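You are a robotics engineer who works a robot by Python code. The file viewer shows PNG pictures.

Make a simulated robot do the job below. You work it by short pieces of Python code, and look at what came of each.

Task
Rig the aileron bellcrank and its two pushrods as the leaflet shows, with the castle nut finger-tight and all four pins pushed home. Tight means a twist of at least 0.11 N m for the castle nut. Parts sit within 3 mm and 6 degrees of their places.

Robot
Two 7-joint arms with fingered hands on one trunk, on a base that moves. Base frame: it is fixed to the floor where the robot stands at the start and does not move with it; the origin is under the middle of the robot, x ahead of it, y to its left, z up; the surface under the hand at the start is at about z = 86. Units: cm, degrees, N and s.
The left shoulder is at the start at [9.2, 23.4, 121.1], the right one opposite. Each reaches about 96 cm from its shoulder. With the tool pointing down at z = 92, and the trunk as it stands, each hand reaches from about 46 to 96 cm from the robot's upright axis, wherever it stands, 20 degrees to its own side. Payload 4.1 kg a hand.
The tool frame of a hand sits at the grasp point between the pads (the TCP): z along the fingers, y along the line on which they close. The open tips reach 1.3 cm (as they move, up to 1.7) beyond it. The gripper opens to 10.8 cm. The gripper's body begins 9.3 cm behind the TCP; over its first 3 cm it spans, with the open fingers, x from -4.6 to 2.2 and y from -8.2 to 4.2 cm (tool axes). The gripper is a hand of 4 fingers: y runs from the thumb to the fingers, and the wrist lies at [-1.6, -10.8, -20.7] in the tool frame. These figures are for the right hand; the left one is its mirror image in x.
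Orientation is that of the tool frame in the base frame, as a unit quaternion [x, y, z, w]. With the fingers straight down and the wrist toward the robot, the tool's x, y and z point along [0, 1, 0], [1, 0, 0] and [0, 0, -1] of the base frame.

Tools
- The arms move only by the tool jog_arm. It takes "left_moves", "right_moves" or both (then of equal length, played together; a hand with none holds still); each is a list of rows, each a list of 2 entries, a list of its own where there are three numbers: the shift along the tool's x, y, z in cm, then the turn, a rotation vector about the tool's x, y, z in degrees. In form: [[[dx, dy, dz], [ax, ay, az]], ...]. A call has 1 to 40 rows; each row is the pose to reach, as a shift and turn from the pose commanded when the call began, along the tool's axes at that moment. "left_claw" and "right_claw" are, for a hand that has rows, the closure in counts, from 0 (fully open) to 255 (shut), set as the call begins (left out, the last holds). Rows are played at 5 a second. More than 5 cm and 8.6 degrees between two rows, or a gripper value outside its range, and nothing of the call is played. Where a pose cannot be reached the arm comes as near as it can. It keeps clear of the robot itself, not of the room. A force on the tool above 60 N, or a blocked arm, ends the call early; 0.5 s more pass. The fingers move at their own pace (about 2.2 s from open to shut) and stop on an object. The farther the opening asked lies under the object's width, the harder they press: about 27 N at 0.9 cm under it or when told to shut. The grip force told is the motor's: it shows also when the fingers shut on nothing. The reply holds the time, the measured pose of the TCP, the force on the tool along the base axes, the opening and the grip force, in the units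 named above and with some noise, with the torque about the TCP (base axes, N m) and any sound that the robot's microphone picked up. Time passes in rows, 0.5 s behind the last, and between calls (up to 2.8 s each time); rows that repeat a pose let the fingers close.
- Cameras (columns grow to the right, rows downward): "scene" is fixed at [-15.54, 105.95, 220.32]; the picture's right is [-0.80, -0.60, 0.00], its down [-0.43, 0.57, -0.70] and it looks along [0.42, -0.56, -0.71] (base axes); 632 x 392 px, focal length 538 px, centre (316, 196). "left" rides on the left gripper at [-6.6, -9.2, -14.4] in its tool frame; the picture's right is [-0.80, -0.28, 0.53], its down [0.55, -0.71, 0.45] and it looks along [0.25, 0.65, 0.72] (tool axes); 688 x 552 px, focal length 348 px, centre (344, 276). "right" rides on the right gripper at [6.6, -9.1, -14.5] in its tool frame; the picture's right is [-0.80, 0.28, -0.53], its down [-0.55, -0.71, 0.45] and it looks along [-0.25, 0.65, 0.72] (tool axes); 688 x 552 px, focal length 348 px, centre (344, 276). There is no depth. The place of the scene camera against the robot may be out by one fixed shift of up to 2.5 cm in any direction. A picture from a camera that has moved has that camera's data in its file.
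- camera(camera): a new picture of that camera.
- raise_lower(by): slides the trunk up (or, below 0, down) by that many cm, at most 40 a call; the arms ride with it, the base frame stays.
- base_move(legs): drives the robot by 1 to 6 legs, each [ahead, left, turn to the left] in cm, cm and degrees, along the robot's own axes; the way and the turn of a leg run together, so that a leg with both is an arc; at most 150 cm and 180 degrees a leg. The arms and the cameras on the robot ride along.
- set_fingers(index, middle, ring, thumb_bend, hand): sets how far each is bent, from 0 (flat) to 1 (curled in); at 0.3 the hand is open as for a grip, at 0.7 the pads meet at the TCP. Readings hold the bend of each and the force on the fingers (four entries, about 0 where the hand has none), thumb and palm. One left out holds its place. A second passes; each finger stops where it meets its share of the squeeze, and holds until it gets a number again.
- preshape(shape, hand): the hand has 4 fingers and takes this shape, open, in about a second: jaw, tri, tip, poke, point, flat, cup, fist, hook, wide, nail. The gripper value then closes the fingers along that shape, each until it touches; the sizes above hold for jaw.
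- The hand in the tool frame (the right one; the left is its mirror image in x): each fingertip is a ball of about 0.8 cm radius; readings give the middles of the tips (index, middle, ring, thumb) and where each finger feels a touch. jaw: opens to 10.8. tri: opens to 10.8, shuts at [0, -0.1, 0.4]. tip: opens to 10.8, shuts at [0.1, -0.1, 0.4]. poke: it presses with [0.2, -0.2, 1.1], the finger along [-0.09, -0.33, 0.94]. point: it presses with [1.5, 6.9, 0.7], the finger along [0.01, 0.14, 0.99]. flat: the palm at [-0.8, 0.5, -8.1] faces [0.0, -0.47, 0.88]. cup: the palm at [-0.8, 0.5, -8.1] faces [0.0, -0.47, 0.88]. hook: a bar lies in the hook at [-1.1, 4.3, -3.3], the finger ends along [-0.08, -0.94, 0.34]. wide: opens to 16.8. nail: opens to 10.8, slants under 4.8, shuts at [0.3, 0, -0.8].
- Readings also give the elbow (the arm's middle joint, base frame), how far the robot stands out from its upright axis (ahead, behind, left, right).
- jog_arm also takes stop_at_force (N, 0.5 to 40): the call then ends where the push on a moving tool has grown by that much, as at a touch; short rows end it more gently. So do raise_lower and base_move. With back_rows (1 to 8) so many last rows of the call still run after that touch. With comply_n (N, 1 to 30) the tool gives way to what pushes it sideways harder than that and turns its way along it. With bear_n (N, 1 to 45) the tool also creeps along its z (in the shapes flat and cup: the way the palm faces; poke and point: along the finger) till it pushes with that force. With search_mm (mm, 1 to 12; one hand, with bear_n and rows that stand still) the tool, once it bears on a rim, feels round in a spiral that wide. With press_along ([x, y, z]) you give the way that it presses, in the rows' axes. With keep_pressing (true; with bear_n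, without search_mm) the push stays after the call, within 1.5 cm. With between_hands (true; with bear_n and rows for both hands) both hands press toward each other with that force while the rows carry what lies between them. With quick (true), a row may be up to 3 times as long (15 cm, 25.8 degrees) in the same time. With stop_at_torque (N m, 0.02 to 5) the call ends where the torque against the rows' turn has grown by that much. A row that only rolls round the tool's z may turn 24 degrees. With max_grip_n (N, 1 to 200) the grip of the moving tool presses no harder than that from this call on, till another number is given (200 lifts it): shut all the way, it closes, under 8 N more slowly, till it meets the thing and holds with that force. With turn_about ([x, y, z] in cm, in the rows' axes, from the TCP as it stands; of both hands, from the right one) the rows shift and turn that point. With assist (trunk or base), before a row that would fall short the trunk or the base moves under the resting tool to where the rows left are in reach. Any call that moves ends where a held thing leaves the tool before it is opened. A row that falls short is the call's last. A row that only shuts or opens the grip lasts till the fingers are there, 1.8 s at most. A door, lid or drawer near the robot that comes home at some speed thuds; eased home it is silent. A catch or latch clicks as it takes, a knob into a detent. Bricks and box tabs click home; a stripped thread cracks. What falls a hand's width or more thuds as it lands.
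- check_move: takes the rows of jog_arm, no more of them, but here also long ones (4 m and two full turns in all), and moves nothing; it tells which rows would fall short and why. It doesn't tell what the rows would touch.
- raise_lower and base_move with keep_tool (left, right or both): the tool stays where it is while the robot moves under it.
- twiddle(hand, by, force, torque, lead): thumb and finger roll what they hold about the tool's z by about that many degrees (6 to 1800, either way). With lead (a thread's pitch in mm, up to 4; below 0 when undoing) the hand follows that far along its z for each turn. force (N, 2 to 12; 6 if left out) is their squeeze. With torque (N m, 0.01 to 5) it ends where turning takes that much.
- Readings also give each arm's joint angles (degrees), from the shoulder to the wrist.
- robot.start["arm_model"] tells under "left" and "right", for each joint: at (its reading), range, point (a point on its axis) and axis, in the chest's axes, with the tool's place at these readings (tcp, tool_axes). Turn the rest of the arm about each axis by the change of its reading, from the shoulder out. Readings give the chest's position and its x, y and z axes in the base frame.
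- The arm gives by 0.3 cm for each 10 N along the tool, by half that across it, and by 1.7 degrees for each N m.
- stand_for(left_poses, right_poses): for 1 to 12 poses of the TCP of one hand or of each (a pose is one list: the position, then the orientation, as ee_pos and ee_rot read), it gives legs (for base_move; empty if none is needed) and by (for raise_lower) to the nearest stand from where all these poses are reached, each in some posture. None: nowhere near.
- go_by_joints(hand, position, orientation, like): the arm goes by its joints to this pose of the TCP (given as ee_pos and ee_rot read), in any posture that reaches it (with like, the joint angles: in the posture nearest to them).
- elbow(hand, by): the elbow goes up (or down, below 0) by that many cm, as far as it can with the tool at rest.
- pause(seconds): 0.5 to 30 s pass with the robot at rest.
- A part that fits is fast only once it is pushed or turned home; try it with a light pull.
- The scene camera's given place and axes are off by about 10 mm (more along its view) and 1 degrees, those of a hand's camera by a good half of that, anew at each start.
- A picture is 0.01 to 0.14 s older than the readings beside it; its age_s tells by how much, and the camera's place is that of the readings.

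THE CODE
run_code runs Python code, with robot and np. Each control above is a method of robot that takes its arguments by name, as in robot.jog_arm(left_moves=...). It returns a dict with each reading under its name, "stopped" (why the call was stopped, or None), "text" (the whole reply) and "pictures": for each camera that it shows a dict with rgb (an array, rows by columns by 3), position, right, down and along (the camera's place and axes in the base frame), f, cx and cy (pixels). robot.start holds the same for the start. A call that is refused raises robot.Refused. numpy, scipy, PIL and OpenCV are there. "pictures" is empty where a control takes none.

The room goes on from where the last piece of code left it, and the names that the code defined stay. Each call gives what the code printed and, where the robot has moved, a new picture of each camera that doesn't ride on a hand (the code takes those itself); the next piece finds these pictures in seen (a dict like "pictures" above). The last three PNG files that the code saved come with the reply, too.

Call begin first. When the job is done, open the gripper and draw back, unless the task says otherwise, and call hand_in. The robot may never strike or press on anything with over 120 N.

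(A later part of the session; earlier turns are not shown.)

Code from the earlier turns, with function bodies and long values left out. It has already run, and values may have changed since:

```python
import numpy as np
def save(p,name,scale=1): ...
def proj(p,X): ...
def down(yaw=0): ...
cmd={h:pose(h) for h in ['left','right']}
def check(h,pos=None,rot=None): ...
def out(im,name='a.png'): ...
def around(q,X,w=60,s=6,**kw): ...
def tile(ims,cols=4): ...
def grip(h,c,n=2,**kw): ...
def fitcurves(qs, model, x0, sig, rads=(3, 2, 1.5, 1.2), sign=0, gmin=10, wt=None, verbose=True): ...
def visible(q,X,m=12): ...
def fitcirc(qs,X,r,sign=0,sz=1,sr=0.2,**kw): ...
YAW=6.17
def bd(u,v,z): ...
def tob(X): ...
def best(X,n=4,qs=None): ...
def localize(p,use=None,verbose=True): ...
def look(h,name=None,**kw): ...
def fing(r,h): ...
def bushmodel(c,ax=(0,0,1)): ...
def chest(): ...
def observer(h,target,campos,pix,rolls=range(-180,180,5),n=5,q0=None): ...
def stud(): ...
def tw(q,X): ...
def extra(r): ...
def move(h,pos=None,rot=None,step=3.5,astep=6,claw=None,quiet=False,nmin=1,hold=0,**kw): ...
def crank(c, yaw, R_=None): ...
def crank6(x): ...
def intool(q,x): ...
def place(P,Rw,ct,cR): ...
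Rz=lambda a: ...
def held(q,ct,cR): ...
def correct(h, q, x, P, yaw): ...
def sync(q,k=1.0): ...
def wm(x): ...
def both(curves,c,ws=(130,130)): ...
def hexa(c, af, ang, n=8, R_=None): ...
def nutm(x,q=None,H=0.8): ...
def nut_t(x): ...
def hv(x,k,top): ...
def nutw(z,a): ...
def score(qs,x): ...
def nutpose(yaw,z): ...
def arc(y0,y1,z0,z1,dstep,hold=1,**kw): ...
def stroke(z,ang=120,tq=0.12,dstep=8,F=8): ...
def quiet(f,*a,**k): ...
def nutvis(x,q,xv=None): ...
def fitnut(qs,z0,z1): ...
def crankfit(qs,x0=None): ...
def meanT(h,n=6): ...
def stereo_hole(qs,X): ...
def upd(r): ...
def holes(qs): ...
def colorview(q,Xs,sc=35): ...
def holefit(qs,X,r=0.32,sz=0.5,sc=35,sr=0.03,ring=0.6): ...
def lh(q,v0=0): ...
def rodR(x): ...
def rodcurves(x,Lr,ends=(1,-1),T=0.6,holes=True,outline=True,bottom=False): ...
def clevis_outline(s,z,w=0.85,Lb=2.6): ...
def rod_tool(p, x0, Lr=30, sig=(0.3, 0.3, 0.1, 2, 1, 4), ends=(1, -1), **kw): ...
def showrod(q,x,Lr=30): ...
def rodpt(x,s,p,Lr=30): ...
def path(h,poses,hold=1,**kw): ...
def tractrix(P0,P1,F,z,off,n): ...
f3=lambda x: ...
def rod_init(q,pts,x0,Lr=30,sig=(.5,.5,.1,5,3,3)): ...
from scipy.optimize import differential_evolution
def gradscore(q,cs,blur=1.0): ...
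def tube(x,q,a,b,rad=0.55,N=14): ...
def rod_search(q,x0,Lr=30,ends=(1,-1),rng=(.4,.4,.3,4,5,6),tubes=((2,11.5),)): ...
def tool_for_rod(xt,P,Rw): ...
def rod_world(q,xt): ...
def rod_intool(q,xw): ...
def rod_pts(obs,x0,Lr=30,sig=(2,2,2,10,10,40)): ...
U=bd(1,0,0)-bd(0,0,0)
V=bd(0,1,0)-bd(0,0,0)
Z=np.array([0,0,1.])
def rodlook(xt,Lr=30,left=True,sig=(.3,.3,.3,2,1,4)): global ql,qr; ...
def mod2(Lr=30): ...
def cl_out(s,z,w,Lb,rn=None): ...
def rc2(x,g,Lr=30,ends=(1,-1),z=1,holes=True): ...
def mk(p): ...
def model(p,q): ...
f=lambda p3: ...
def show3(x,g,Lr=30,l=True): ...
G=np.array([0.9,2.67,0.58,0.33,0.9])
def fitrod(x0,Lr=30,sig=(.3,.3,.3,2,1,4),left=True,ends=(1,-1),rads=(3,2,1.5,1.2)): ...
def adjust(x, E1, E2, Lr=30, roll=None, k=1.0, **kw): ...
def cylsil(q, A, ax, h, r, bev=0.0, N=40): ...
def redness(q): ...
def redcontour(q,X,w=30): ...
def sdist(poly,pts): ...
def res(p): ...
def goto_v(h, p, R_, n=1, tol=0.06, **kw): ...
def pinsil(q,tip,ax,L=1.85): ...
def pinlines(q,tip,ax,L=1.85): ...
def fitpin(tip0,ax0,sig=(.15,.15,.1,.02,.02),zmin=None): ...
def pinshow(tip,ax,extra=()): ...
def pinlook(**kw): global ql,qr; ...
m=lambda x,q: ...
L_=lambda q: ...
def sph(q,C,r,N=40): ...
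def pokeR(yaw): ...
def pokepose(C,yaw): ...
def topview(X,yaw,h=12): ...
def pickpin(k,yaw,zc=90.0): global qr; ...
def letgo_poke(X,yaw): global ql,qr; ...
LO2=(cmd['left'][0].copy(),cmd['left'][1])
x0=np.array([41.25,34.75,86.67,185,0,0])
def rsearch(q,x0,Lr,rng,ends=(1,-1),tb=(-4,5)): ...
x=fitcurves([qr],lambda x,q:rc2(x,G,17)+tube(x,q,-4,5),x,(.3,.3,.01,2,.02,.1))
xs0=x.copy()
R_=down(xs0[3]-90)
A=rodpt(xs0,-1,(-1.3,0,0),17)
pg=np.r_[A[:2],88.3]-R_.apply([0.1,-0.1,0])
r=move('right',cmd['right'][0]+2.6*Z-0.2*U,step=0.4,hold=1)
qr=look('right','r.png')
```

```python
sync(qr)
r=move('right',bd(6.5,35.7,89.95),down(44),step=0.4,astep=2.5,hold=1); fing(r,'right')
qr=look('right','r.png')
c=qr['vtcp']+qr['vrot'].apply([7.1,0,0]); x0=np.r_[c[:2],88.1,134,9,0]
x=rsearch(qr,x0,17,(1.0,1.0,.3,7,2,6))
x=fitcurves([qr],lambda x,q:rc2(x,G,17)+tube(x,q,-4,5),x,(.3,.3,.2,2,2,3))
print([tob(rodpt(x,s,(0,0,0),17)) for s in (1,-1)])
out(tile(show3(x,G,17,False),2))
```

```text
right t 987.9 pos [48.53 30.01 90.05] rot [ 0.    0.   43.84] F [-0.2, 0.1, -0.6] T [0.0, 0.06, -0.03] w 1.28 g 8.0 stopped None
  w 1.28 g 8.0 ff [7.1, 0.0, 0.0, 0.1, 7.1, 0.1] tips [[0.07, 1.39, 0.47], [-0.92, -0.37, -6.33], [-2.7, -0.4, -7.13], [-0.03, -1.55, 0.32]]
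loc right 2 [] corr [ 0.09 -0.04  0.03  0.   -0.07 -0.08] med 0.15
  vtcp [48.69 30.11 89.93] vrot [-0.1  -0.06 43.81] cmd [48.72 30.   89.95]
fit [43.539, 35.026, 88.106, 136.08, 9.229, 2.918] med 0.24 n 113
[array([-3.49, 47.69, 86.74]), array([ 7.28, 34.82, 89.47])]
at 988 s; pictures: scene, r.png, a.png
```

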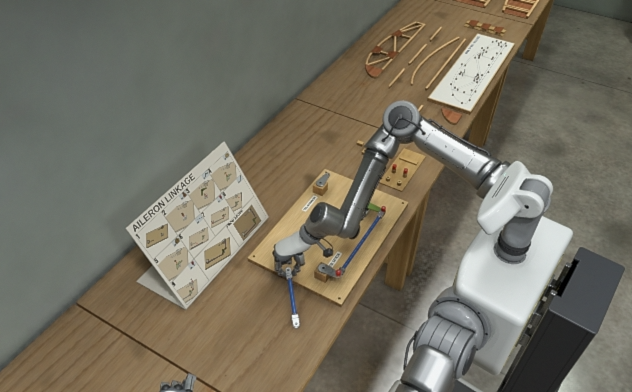

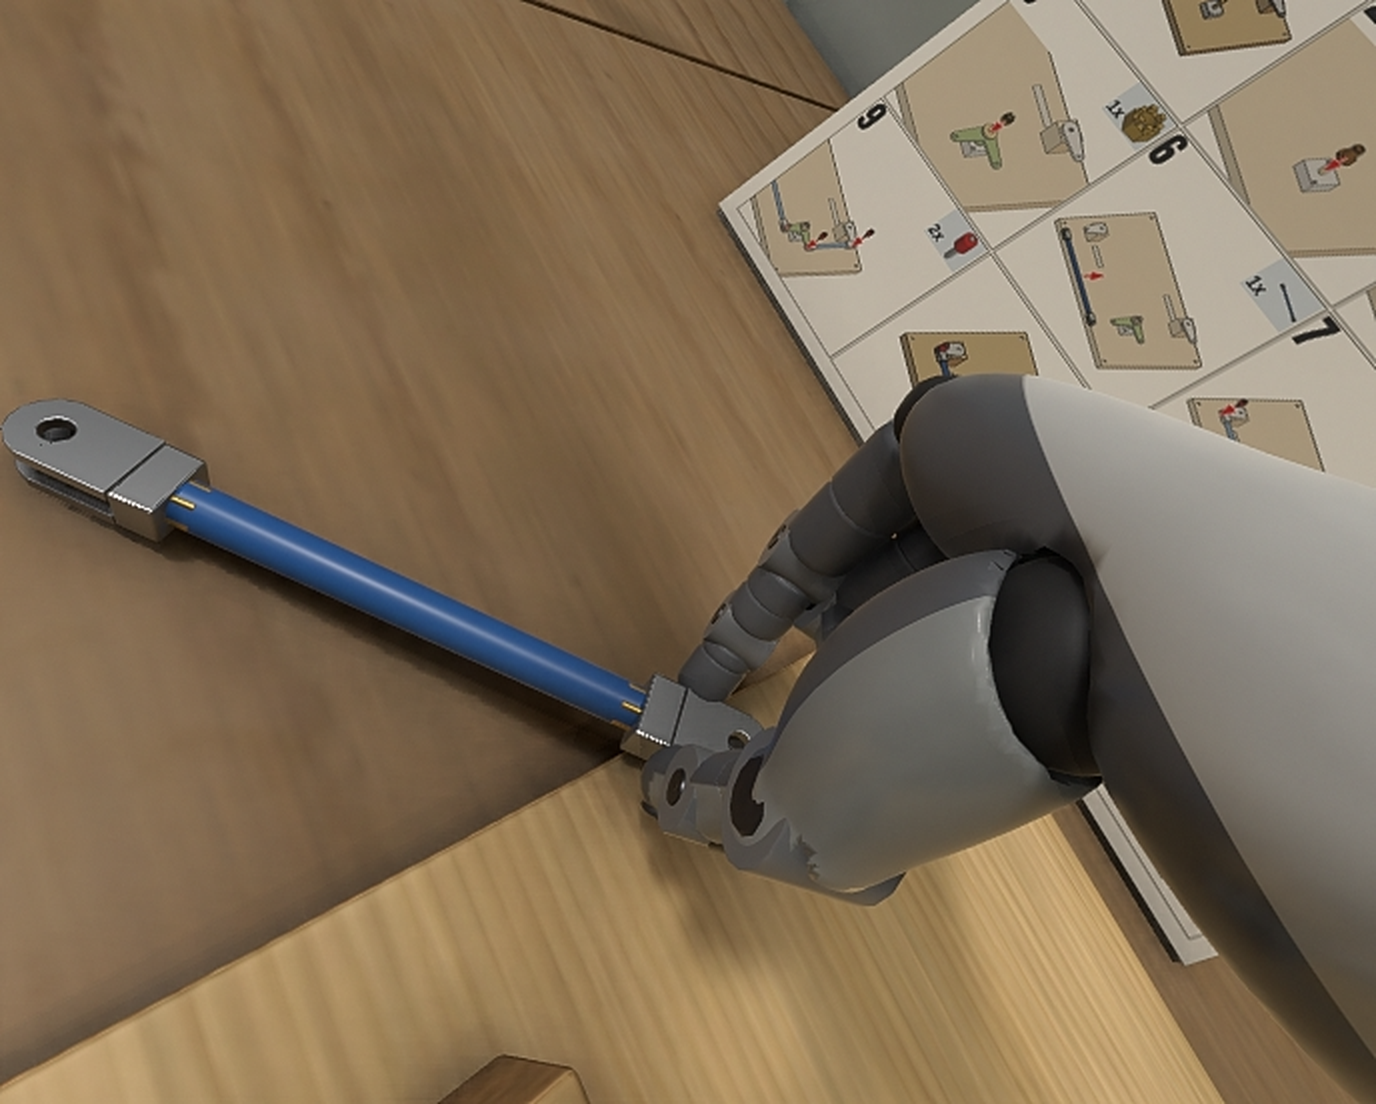

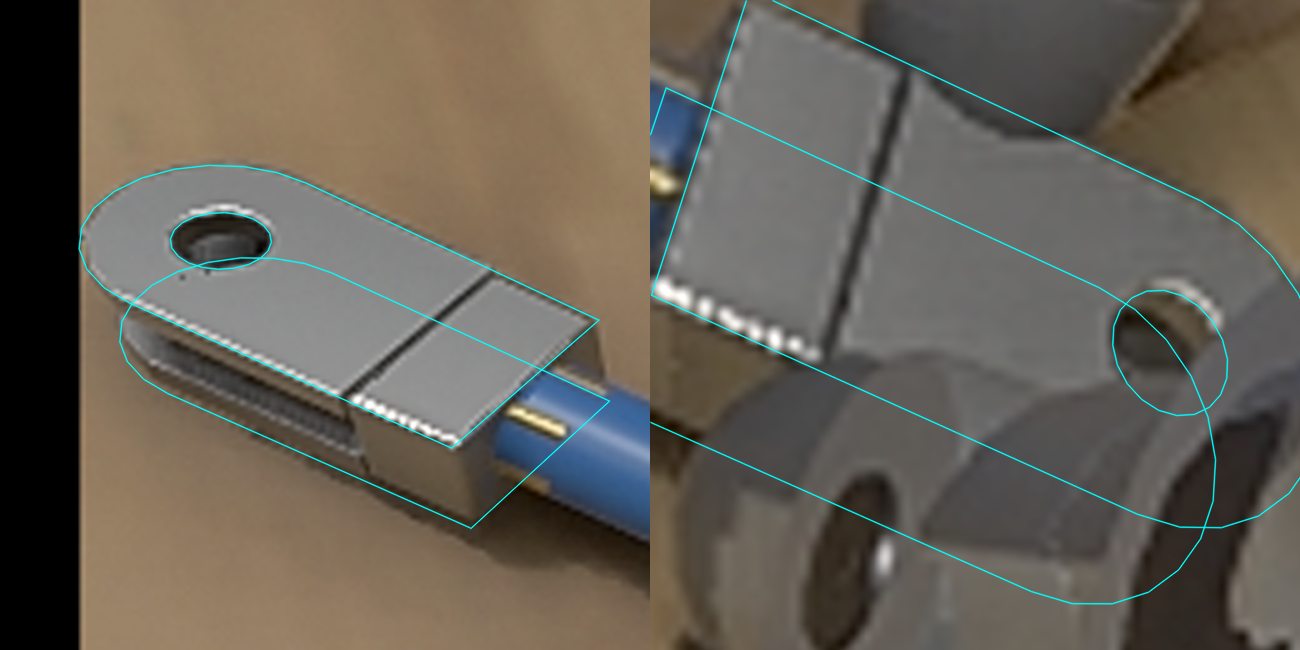

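```python
r=move('right',cmd['right'][0]-1.0*Z+0.08*U,step=0.12,stop_at_force=2); fing(r,'right')
r=grip('right',188,5); fing(r,'right')
move('right',cmd['right'][0]+5*Z,step=1.0)
r=upd(robot.preshape(shape='tri',hand='right'))
move('right',np.r_[x[:2]+[1.5,-1.5],93.5],down(46),claw=188,step=0.8,hold=3)
qr=look('right','r.png')
x0=np.r_[x[:2],87.7,136,6.5,4]
x=rsearch(qr,x0,17,(.6,.6,.1,3,1,8))
x=fitcurves([qr],lambda x,q:rc2(x,G,17)+tube(x,q,-4,5),x,(.3,.3,.1,2,1,3))
print([tob(rodpt(x,s,(0,0,0),17)) for s in (1,-1)])
out(tile(show3(x,G,17,False),2))
```

```text
right t 990.5 pos [48.57 30.08 89.14] rot [ 0.    0.   43.84] F [0.5, 0.1, 1.3] T [-0.03, -0.01, -0.01] w 1.38 g 7.6 stopped stopped in row 9 (right hand): the force on the tool changed by as much as was asked; the commanded pose now lies on the row's line, as far along as the tool got
  w 1.38 g 7.6 ff [7.6, 0.0, 0.0, 0.0, 7.6, 0.0] tips [[0.07, 1.39, 0.47], [-0.92, -0.37, -6.33], [-2.7, -0.4, -7.13], [-0.03, -1.55, 0.32]]
  w 2.84 g 0.0 ff [0.0, 0.1, 0.1, 0.1, 0.0, 0.0] tips [[-0.04, 2.17, 0.36], [-0.95, -0.41, -5.13], [-2.71, -0.76, -5.99], [-0.14, -2.32, 0.28]]
right t 994.0 pos [48.54 29.93 94.12] rot [ 0.    0.   43.84] F [0.5, 0.2, -0.4] T [-0.02, 0.0, 0.0] w 2.84 g 0.2 stopped None
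right t 997.1 pos [44.89 33.53 93.63] rot [-0.17  0.   45.95] F [0.0, 0.0, -0.3] T [0.01, 0.01, 0.01] w 2.86 g 0.1 stopped None
loc right 2 [] corr [ 0.06 -0.06 -0.03 -0.06 -0.02 -0.04] med 0.29
  vtcp [44.97 33.5  93.62] vrot [-0.12 -0.06 45.95] cmd [45.04 33.53 93.5 ]
fit [43.519, 35.033, 87.824, 134.593, 8.141, 5.498] med 0.26 n 96
[array([-3.35, 47.86, 86.62]), array([ 7.1 , 34.67, 89.03])]
at 997 s; pictures: scene, r.png, a.png
```

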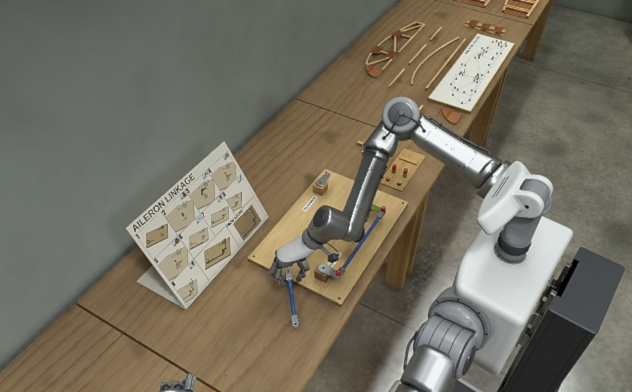

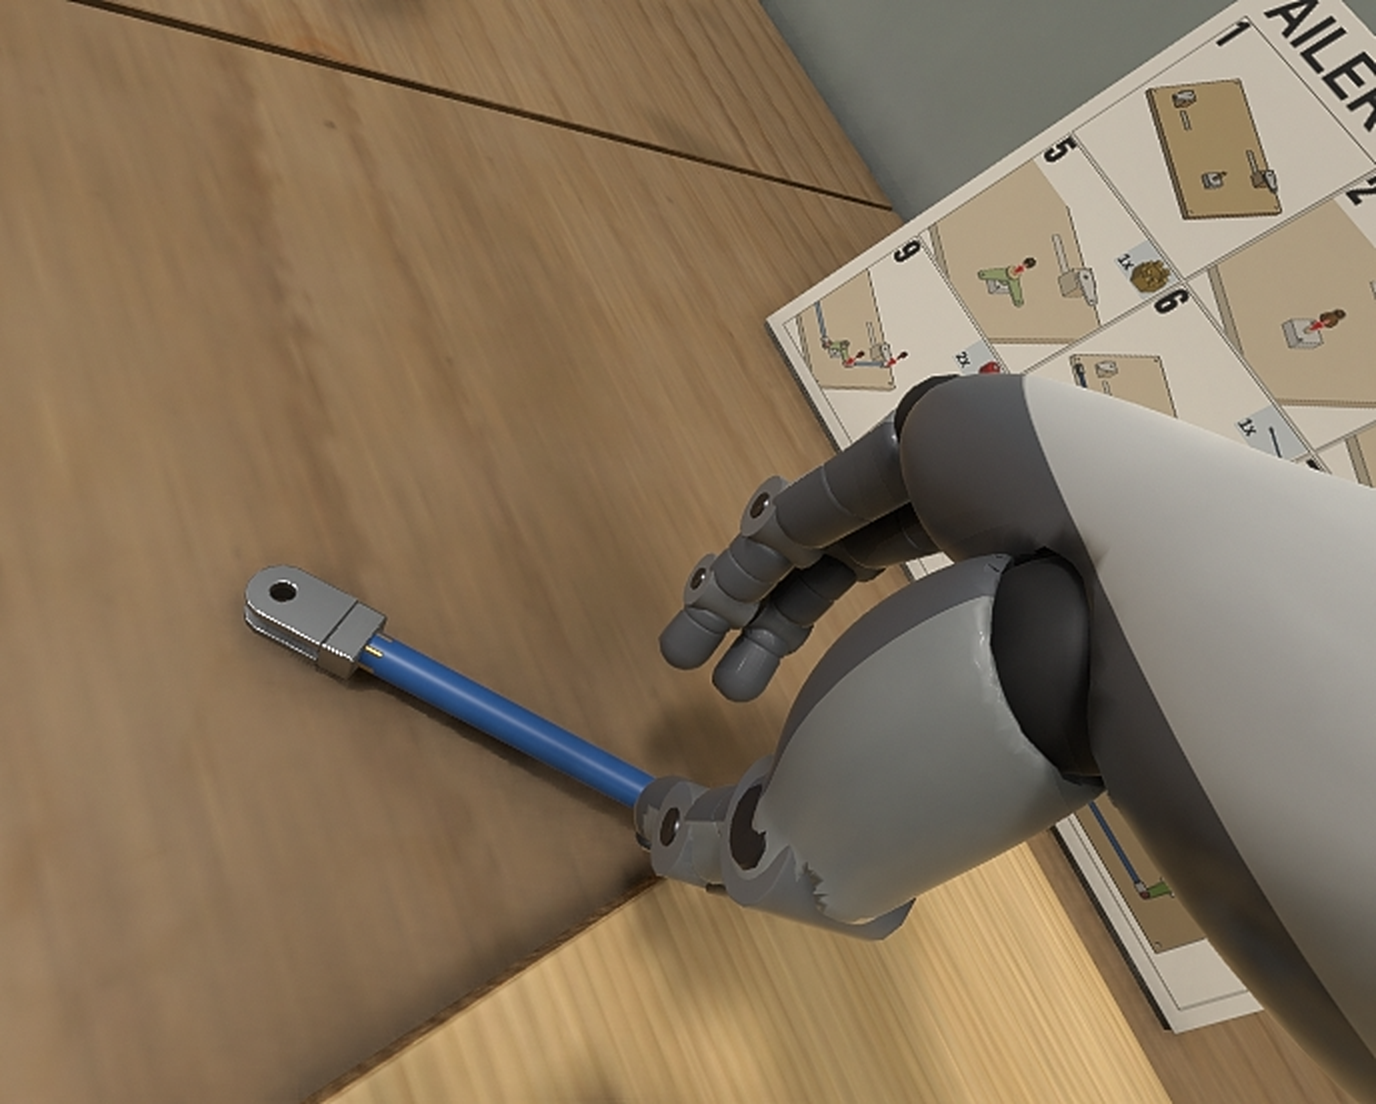

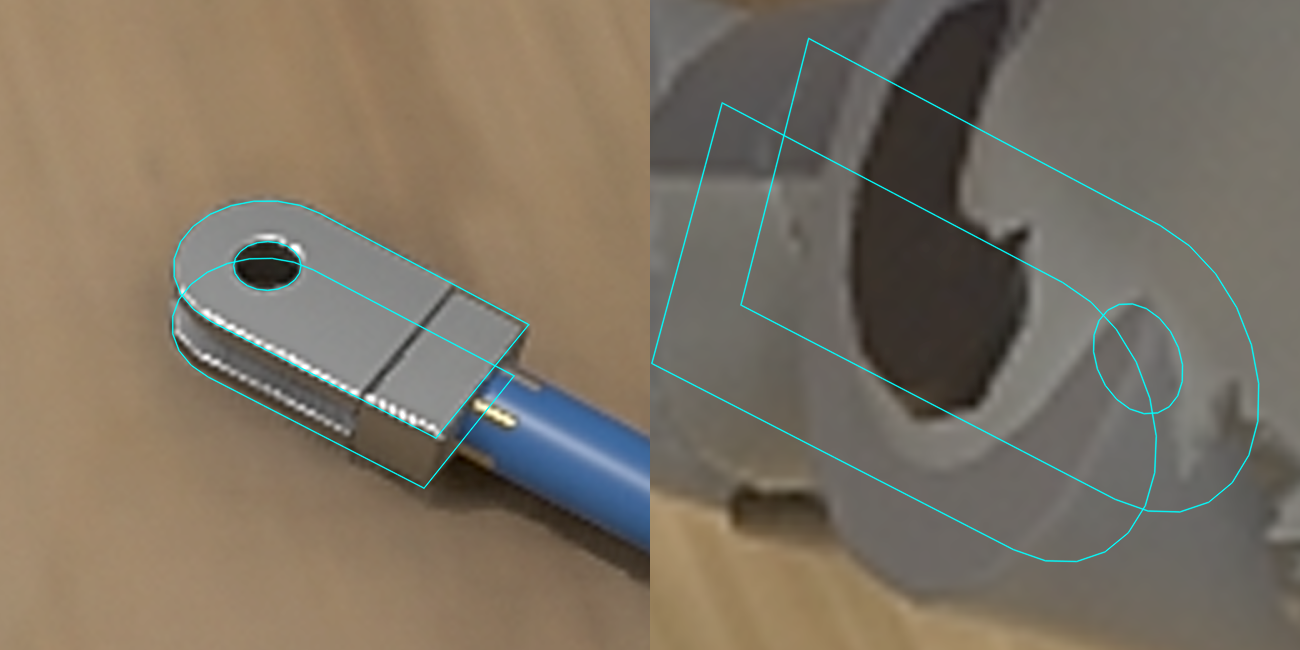

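```python
def fitprop(q,x): 
    x=x.copy(); x[2]=87.73; x[4]=6.35
    return fitcurves([q],lambda x,q:rc2(x,G,17,(1,))+tube(x,q,-1,5),x,(.3,.3,.003,2,.02,2))
x=fitprop(qr,x); print([tob(rodpt(x,s,(0,0,0),17)) for s in (1,-1)])
sync(qr)
XT=np.array([0.03,0.05,-0.22,0,0,0.])
p,R_=tool_for_rod(XT,x[:3],rodR(np.r_[x[:5],4.5]))
move('right',p+2*Z,R_,step=1.5,astep=3)
r=move('right',p,R_,step=0.5,hold=1,stop_at_force=3)
qr=look('right'); x=fitprop(qr,x); print('in tool',rod_intool(qr,x))
out(tile([show3(x,G,17,False)[0],around(qr,qr['vtcp'],130,5,gamma=.7,lines=[proj(qr,c) for c in tube(x,qr,-5,5)])],2))
```

```text
fit [43.59, 35.042, 87.73, 135.589, 6.351, 7.112] med 0.23 n 78
[array([-3.42, 47.79, 86.79]), array([ 7.31, 34.74, 88.67])]
right t 998.2 pos [43.73 34.99 89.88] rot [-7.82  1.5  45.28] F [-0.3, 0.9, 0.4] T [0.01, -0.02, -0.01] w 2.86 g 0.0 stopped None
right t 999.5 pos [43.69 35.05 87.97] rot [-7.91  1.42 45.28] F [0.1, 0.1, 0.5] T [-0.05, 0.02, -0.02] w 2.86 g 0.1 stopped None
loc right 1 [] corr [ 0.03 -0.04  0.   -0.02 -0.02 -0.05] med 0.14
  vtcp [43.57 35.08 87.94] vrot [-7.97  1.52 45.2 ] cmd [43.64 35.09 87.95]
fit [43.496, 35.03, 87.73, 135.636, 6.351, 7.337] med 0.28 n 78
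in tool [ 0.04  0.08 -0.22  0.13 -0.23  2.95]
at 1000 s; pictures: scene, a.png
```

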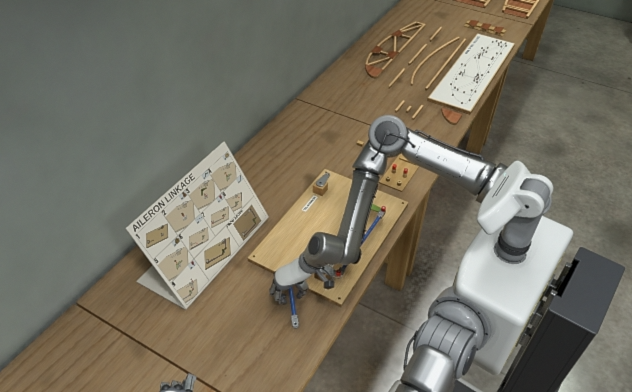

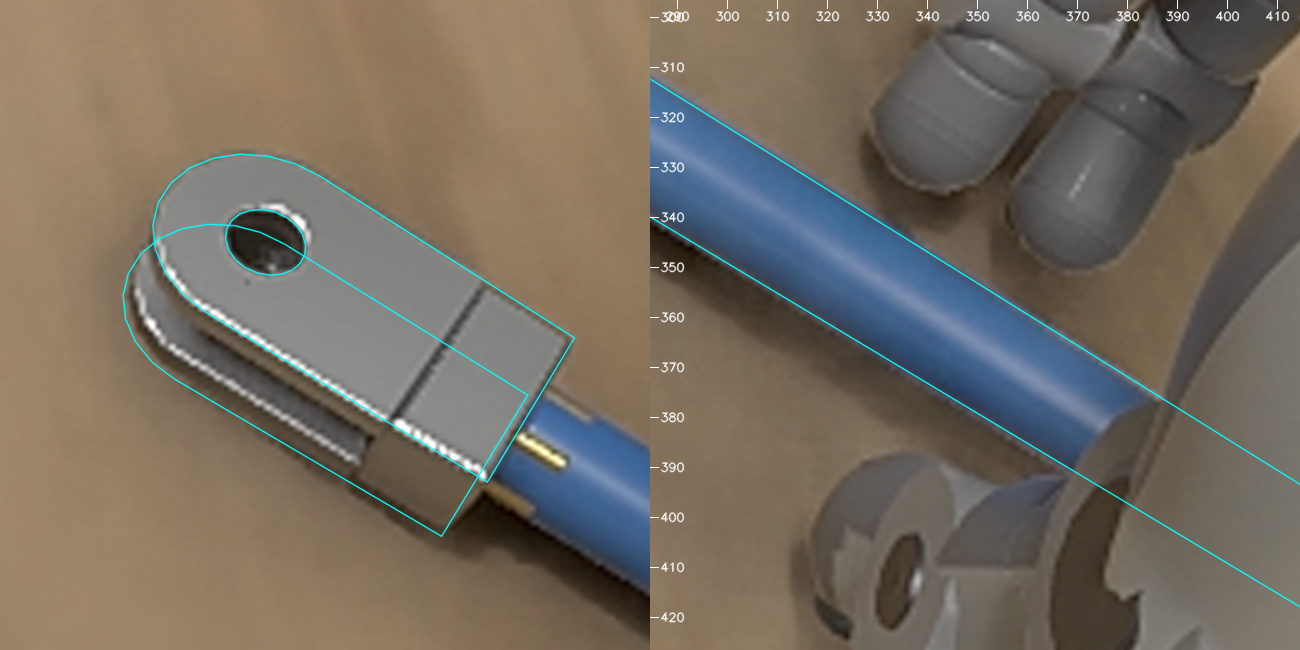

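```python
r=grip('right',255,8,max_grip_n=5); fing(r,'right'); print(r.get('right_touch'))
r=move('right',cmd['right'][0]+0.7*Z,step=0.25,hold=1); fing(r,'right'); print(r.get('right_touch'))
qr=look('right')
def fitshort(q,x0,sig=(.2,.2,.05,2,1,3)):
    x=fitcurves([q],lambda x,q:rc2(x,G,17,(1,))+tube(x,q,1.5,5),x0,sig); print('in tool',rod_intool(q,x),'ends',[tob(rodpt(x,s,(0,0,0),17)).round(2).tolist() for s in (1,-1)]); return x
x=fitshort(qr,rod_world(qr,np.array([0.04,0.08,-0.22,0,0,3.]))); xt=rod_intool(qr,x)
print(check('right',bd(8.5,-6,97),down(96.2)),check('right',bd(8.5,-9,91.9),down(96.2)))
out(tile([show3(x,G,17,False)[0],around(qr,qr['vtcp'],130,5,gamma=.7,lines=[proj(qr,c) for c in tube(x,qr,-5,5)])],2)); save(qr,'r.png',1.5)
```

```text
w 0.38 g 5.0 ff [3.9, 2.1, 0.0, 0.1, 6.0, 0.0] tips [[0.99, 0.79, 0.46], [-1.02, 0.85, 0.38], [-2.73, -0.56, -6.84], [-0.03, -1.5, 0.47]]
[[0.97, 0.25, 0.34], [-1.03, 0.25, 0.2], None, [-0.06, -0.9, 0.38]]
right t 1003.4 pos [43.59 35.08 88.52] rot [-7.99  1.5  45.28] F [0.9, -0.1, -0.8] T [-0.02, 0.01, 0.0] w 0.42 g 5.1 stopped None
  w 0.42 g 5.1 ff [3.6, 2.0, 0.0, 0.1, 5.6, 0.0] tips [[1.02, 0.72, 0.51], [-1.02, 0.85, 0.38], [-2.73, -0.56, -6.84], [0.01, -1.5, 0.32]]
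[[1.03, 0.2, 0.37], [-1.01, 0.23, 0.42], None, [0.01, -0.92, 0.39]]
loc right 2 [] corr [ 0.09 -0.04  0.02 -0.01 -0.05 -0.03] med 0.26
  vtcp [43.78 35.16 88.48] vrot [-8.05  1.46 45.24] cmd [43.64 35.09 88.65]
fit [43.797, 35.397, 88.262, 138.363, 7.138, 17.947] med 0.1 n 22
in tool [ 0.18 -0.2  -0.18  2.73  0.67 13.28] ends [[-3.47, 47.84, 87.21], [7.86, 35.35, 89.32]]
True True
at 1003 s; pictures: scene, a.png, r.png
```

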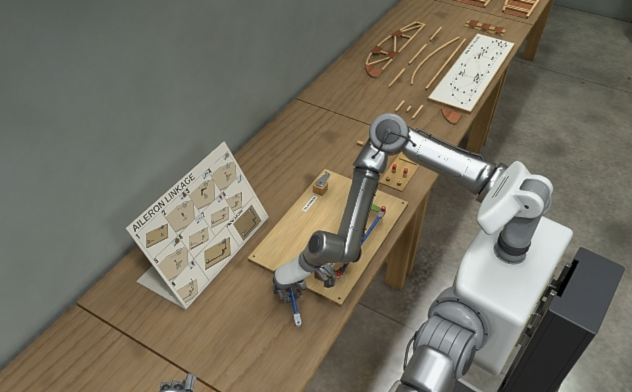

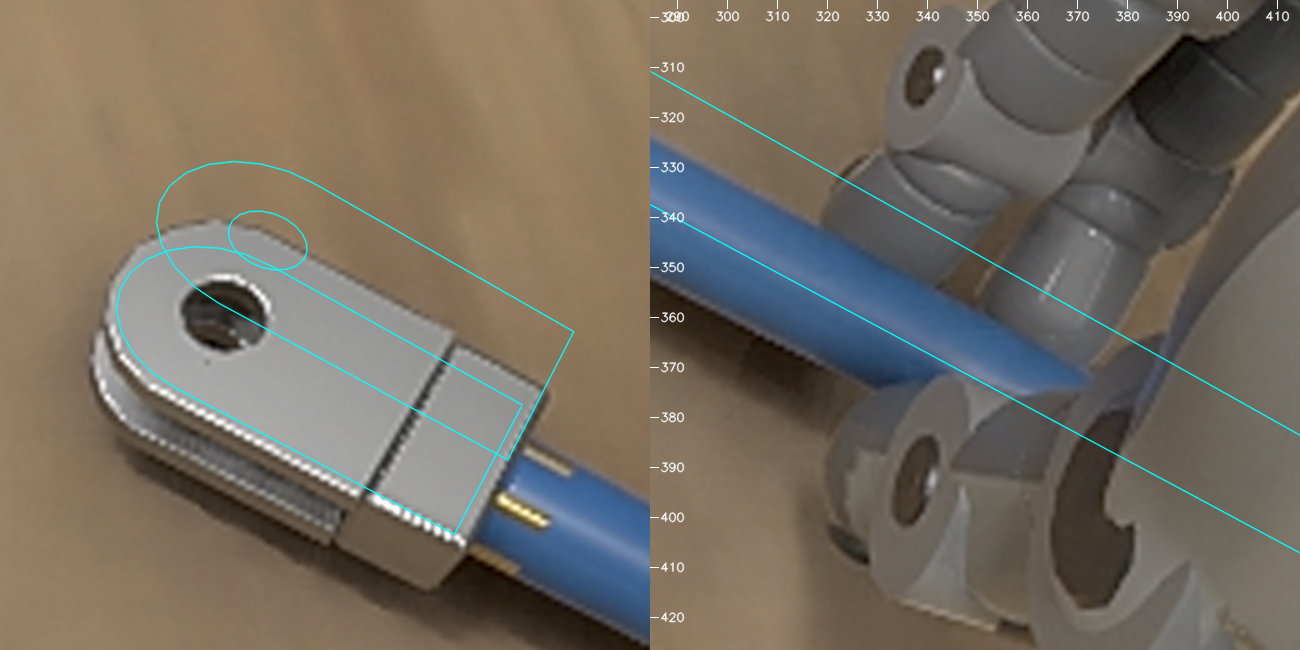

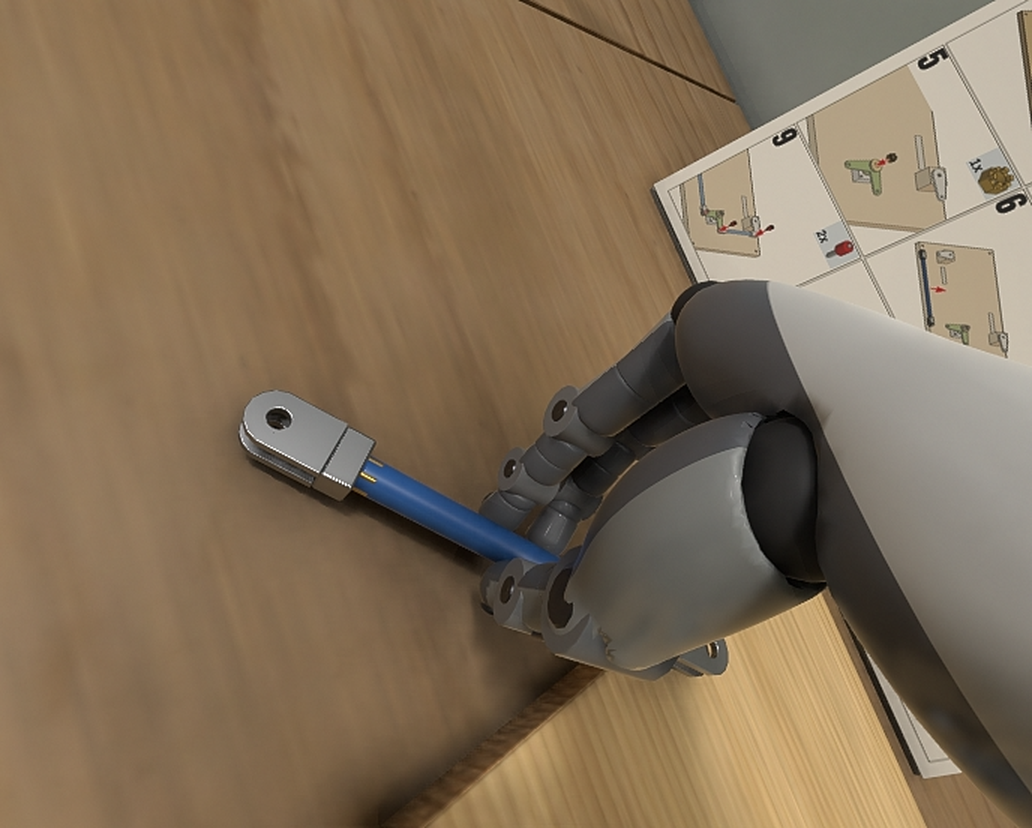

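```python
def shortmodel(x,q,far=True):
    cs=rc2(x,G,17,(1,))+tube(x,q,1.2,5)
    if far:
        h,o=rc2(x,G,17,(-1,)); cs+=[h,o[11:24]]
    return cs
def fitshort(q,x0,sig=(.2,.2,.1,2,1,3),rng=None,far=True):
    if rng is not None:
        x0=differential_evolution(lambda x:-gradscore(q,shortmodel(x,q,far)),[(a-b,a+b) for a,b in zip(x0,rng)],maxiter=50,popsize=14,seed=1,polish=False,tol=1e-4).x
    x=fitcurves([q],lambda x,q:shortmodel(x,q,far),x0,sig); print('in tool',rod_intool(q,x),'ends',[tob(rodpt(x,s,(0,0,0),17)).round(2).tolist() for s in (1,-1)]); return x
x=fitshort(qr,rod_world(qr,np.array([0.04,0.35,-0.22,2,0,0.])),rng=(.3,.3,.15,3,2,8)); xt=rod_intool(qr,x)
out(tile(show3(x,G,17,False),2))
```

```text
fit [43.48, 34.93, 88.158, 138.82, 7.252, 4.412] med 0.34 n 110
in tool [ 0.09  0.35 -0.34  3.18  0.82 -0.31] ends [[-3.89, 47.37, 87.09], [7.54, 34.96, 89.23]]
at 1003 s; pictures: a.png
```

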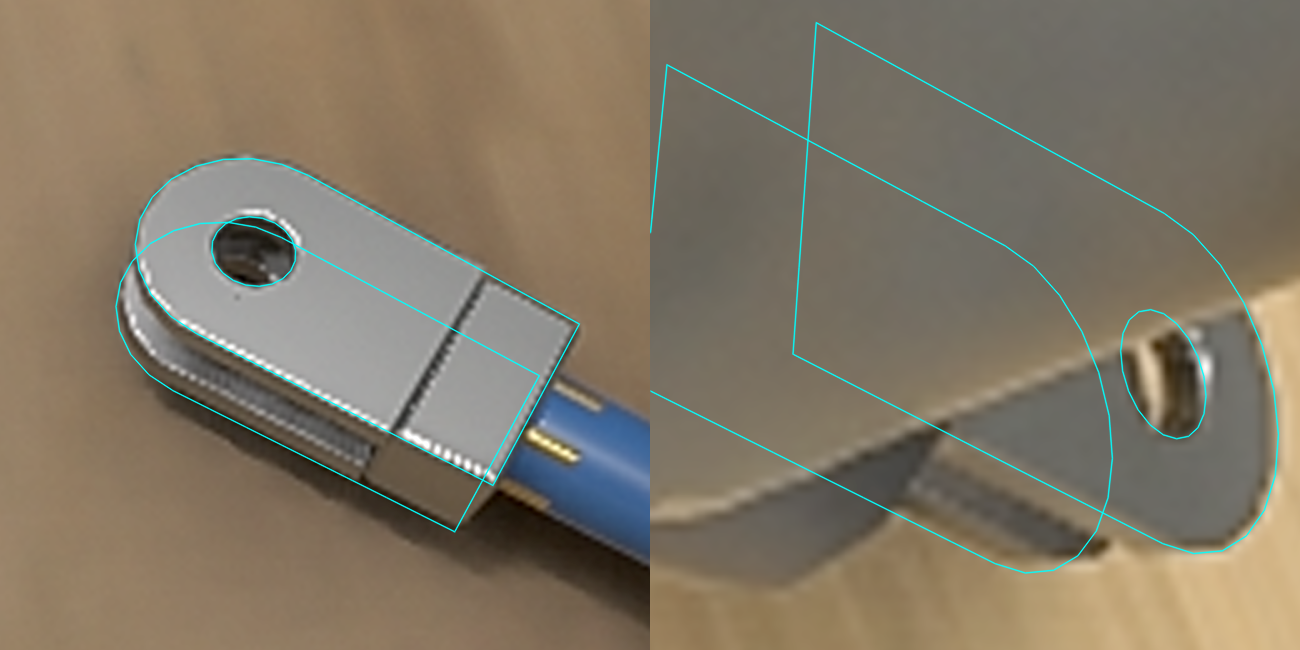

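```python
sync(qr)
p,R_=tool_for_rod(xt,np.r_[x[:2],95.3],rodR([0,0,0,140,0,0]))
move('right',p,R_,step=1.2,astep=2)
p,R_=tool_for_rod(xt,bd(8.5,-5.6,95.3),rodR([0,0,0,180+YAW,0,0]))
r=move('right',p,R_,step=2.5,astep=3); fing(r,'right')
r=move('right',p-2.2*Z,R_,step=0.8,hold=1); fing(r,'right')
qr=look('right','r.png'); x=fitshort(qr,rod_world(qr,xt),rng=(.15,.15,.1,1.5,1,4)); xt=rod_intool(qr,x)
out(tile(show3(x,G,17,False),2))
```

```text
right t 1005.1 pos [43.65 35.05 95.8 ] rot [ 1.    0.83 46.67] F [0.2, 0.0, -0.8] T [0.01, -0.02, 0.01] w 0.48 g 4.8 stopped None
right t 1009.4 pos [ 55.08 -10.56  95.64] rot [ 0.82  0.82 93.09] F [-0.7, 0.2, -0.8] T [0.03, 0.0, 0.01] w 0.38 g 5.0 stopped None
  w 0.38 g 5.0 ff [3.9, 1.8, 0.0, 0.1, 5.7, 0.0] tips [[1.02, 0.72, 0.51], [-0.91, 0.86, 0.47], [-2.73, -0.56, -6.84], [0.01, -1.59, 0.29]]
right t 1010.5 pos [ 55.25 -10.6   93.33] rot [ 0.82  0.82 93.09] F [0.0, 0.5, -0.7] T [-0.01, 0.01, -0.03] w 0.38 g 4.7 stopped None
  w 0.38 g 4.7 ff [3.9, 1.8, 0.0, 0.0, 5.6, 0.0] tips [[1.02, 0.72, 0.51], [-0.91, 0.86, 0.47], [-2.73, -0.56, -6.84], [0.01, -1.59, 0.29]]
loc right 43 ['s1', 'kScrew'] corr [ 0.02 -0.07  0.03  0.09  0.02 -0.03] med 0.41
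  vtcp [ 55.16 -10.54  93.31] vrot [ 0.93  0.91 92.96] cmd [ 55.22 -10.49  93.44]
fit [55.097, -10.87, 92.92, -172.456, 0.047, -0.868] med 0.27 n 98
in tool [ 0.07  0.33 -0.4   4.58  1.2  -0.73] ends [[-0.04, -5.82, 92.91], [16.95, -5.41, 92.93]]
at 1011 s; pictures: scene, r.png, a.png
```

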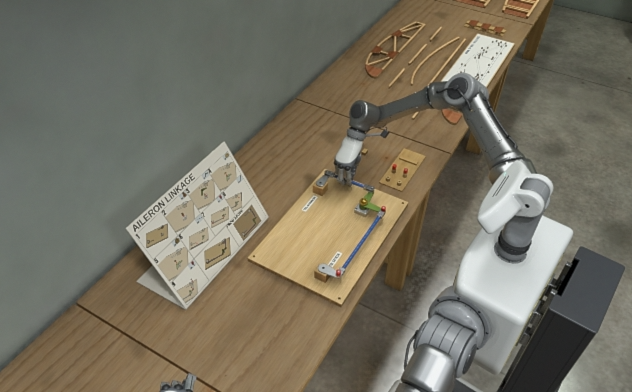

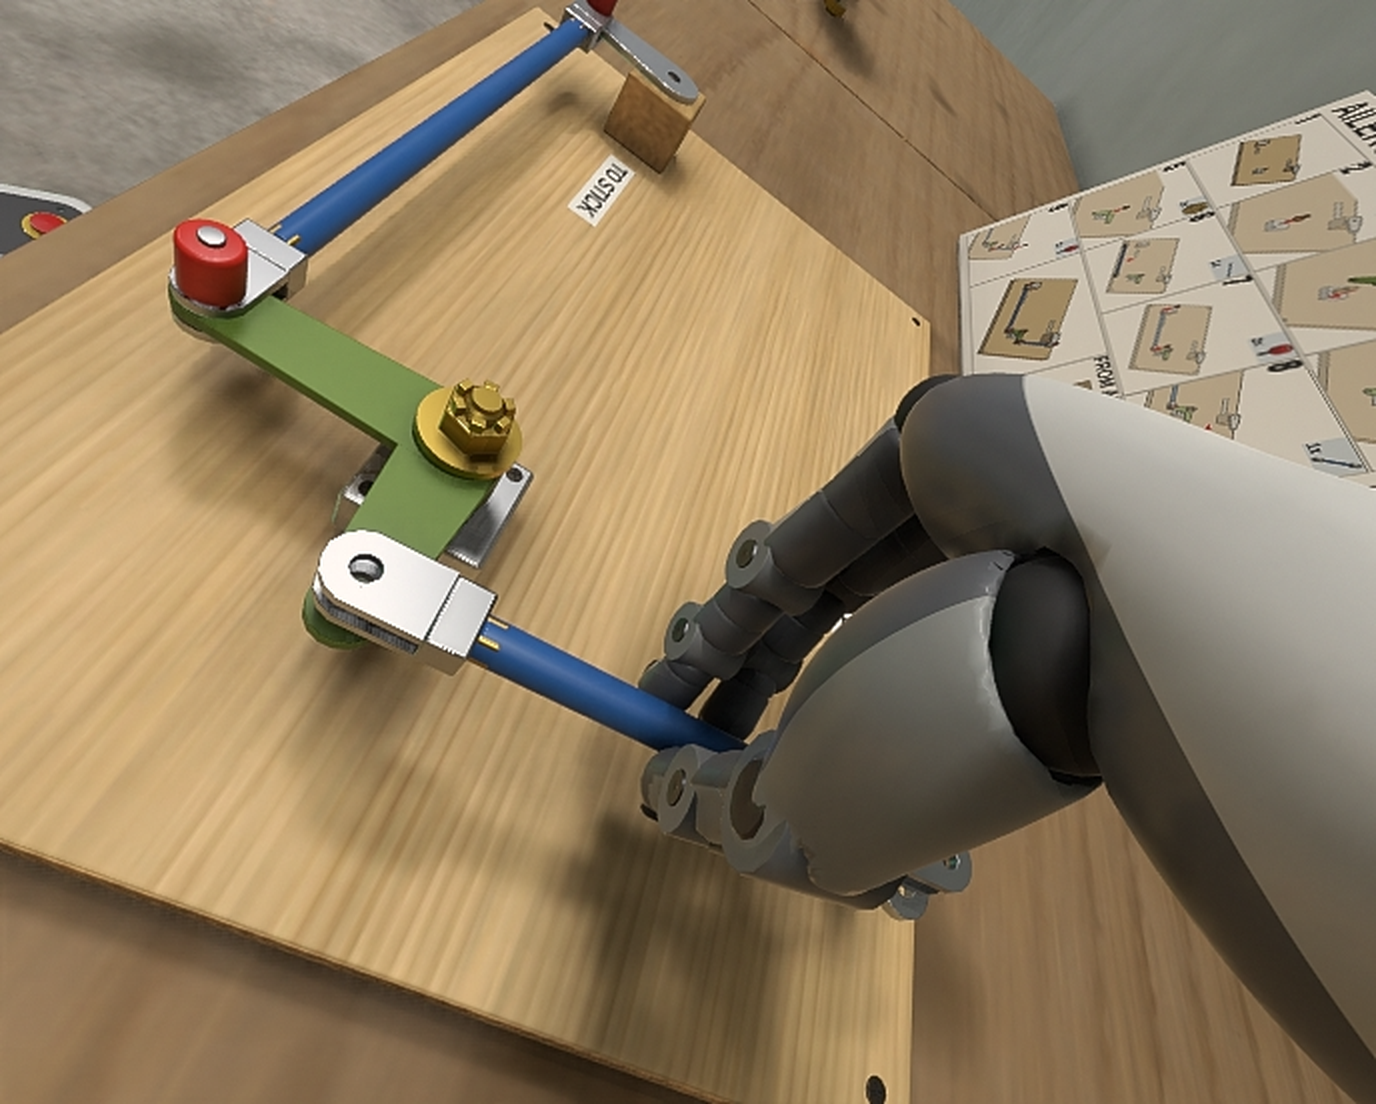

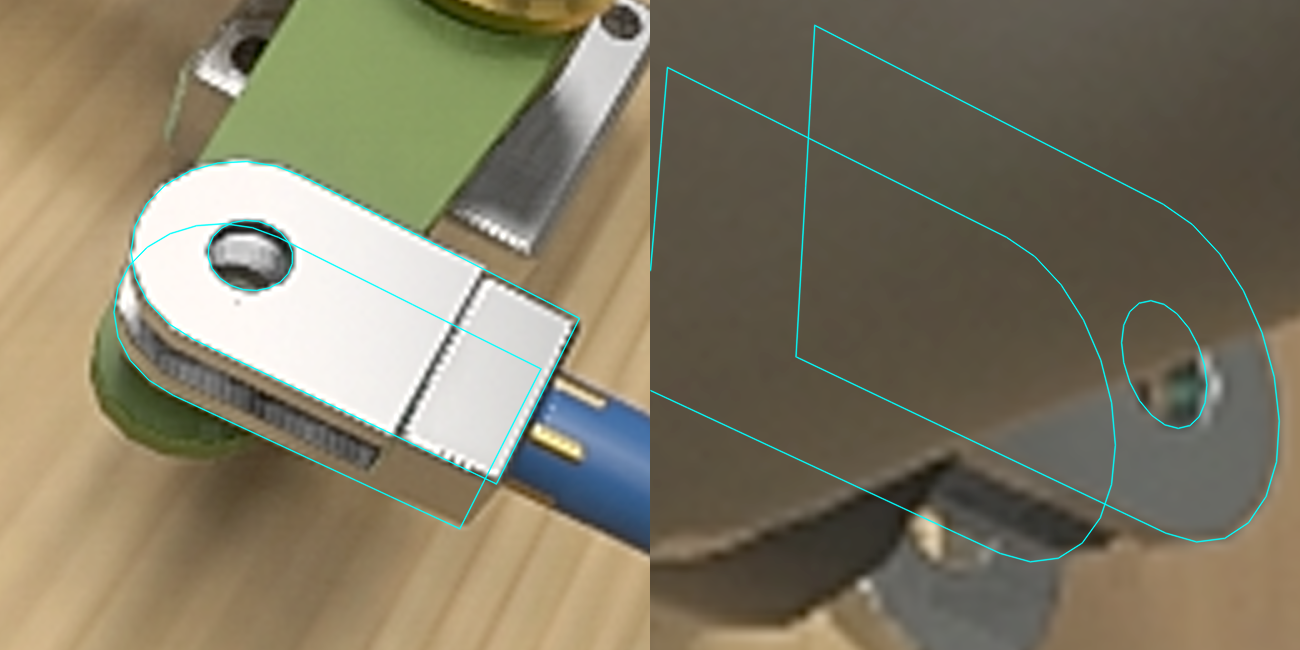

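```python
r=move('right',cmd['right'][0]-0.5*Z+0.08*V,Rz(-0.8)*cmd['right'][1],step=0.12,hold=1); fing(r,'right')
r=grip('right',190,5); fing(r,'right')
qr=look('right'); x=fitshort(qr,np.r_[bd(8.46,-5.55,92.46),187,0,0],sig=(.3,.3,.005,2,.02,.5),rng=(.2,.4,.001,2,.001,.001)); xsr=x.copy()
x2=fitshort(qr,x)
out(tile(show3(x,G,17,False),2))
print(cmd['left'],LO2)
pl=LO2[0]+5*U+1*V
print(check('left',np.r_[cmd['left'][0][:2],110]*0+[35,45,110],LO2[1]))
```

```text
right t 1011.8 pos [ 55.19 -10.47  92.86] rot [ 0.81  1.   92.4 ] F [-0.6, -0.2, -1.9] T [0.02, 0.0, 0.03] w 0.38 g 5.1 stopped None
  w 0.38 g 5.1 ff [3.9, 1.8, 0.1, 0.0, 5.6, 0.0] tips [[1.02, 0.72, 0.51], [-0.91, 0.86, 0.47], [-2.73, -0.56, -6.84], [0.01, -1.59, 0.29]]
  w 2.97 g 0.1 ff [0.0, 0.0, 0.1, 0.0, 0.1, 0.1] tips [[1.0, 2.14, 0.41], [-0.84, 2.15, 0.4], [-2.72, -0.77, -5.99], [-0.12, -2.34, 0.34]]
loc right 38 ['s1', 'kScrew'] corr [-0.16 -0.08 -0.06 -0.03  0.04 -0.06] med 0.27
  vtcp [ 55.12 -10.43  92.87] vrot [ 0.88  1.02 92.49] cmd [ 55.21 -10.41  92.94]
fit [55.077, -10.807, 92.462, 187.31, 0.004, 0.334] med 0.3 n 85
in tool [ 0.05  0.37 -0.41  4.82  1.21  0.38] ends [[-0.06, -5.72, 92.46], [16.94, -5.38, 92.46]]
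fit [55.068, -10.802, 92.462, 187.212, 0.344, 0.725] med 0.26 n 85
in tool [ 0.06  0.37 -0.41  4.72  1.55  0.76] ends [[-0.07, -5.7, 92.41], [16.93, -5.39, 92.51]]
(array([ 38.28,  79.49, 110.23]), Rotation.from_matrix(array([[ 0.77,  0.18,  0.62],
                            [ 0.5 , -0.76, -0.41],
                            [ 0.4 ,  0.62, -0.68]]))) (array([48.11,  2.73, 96.1 ]), Rotation.from_matrix(array([[ 0.76,  0.18,  0.62],
                            [ 0.51, -0.76, -0.4 ],
                            [ 0.4 ,  0.63, -0.67]])))
True
at 1014 s; pictures: scene, a.png
```

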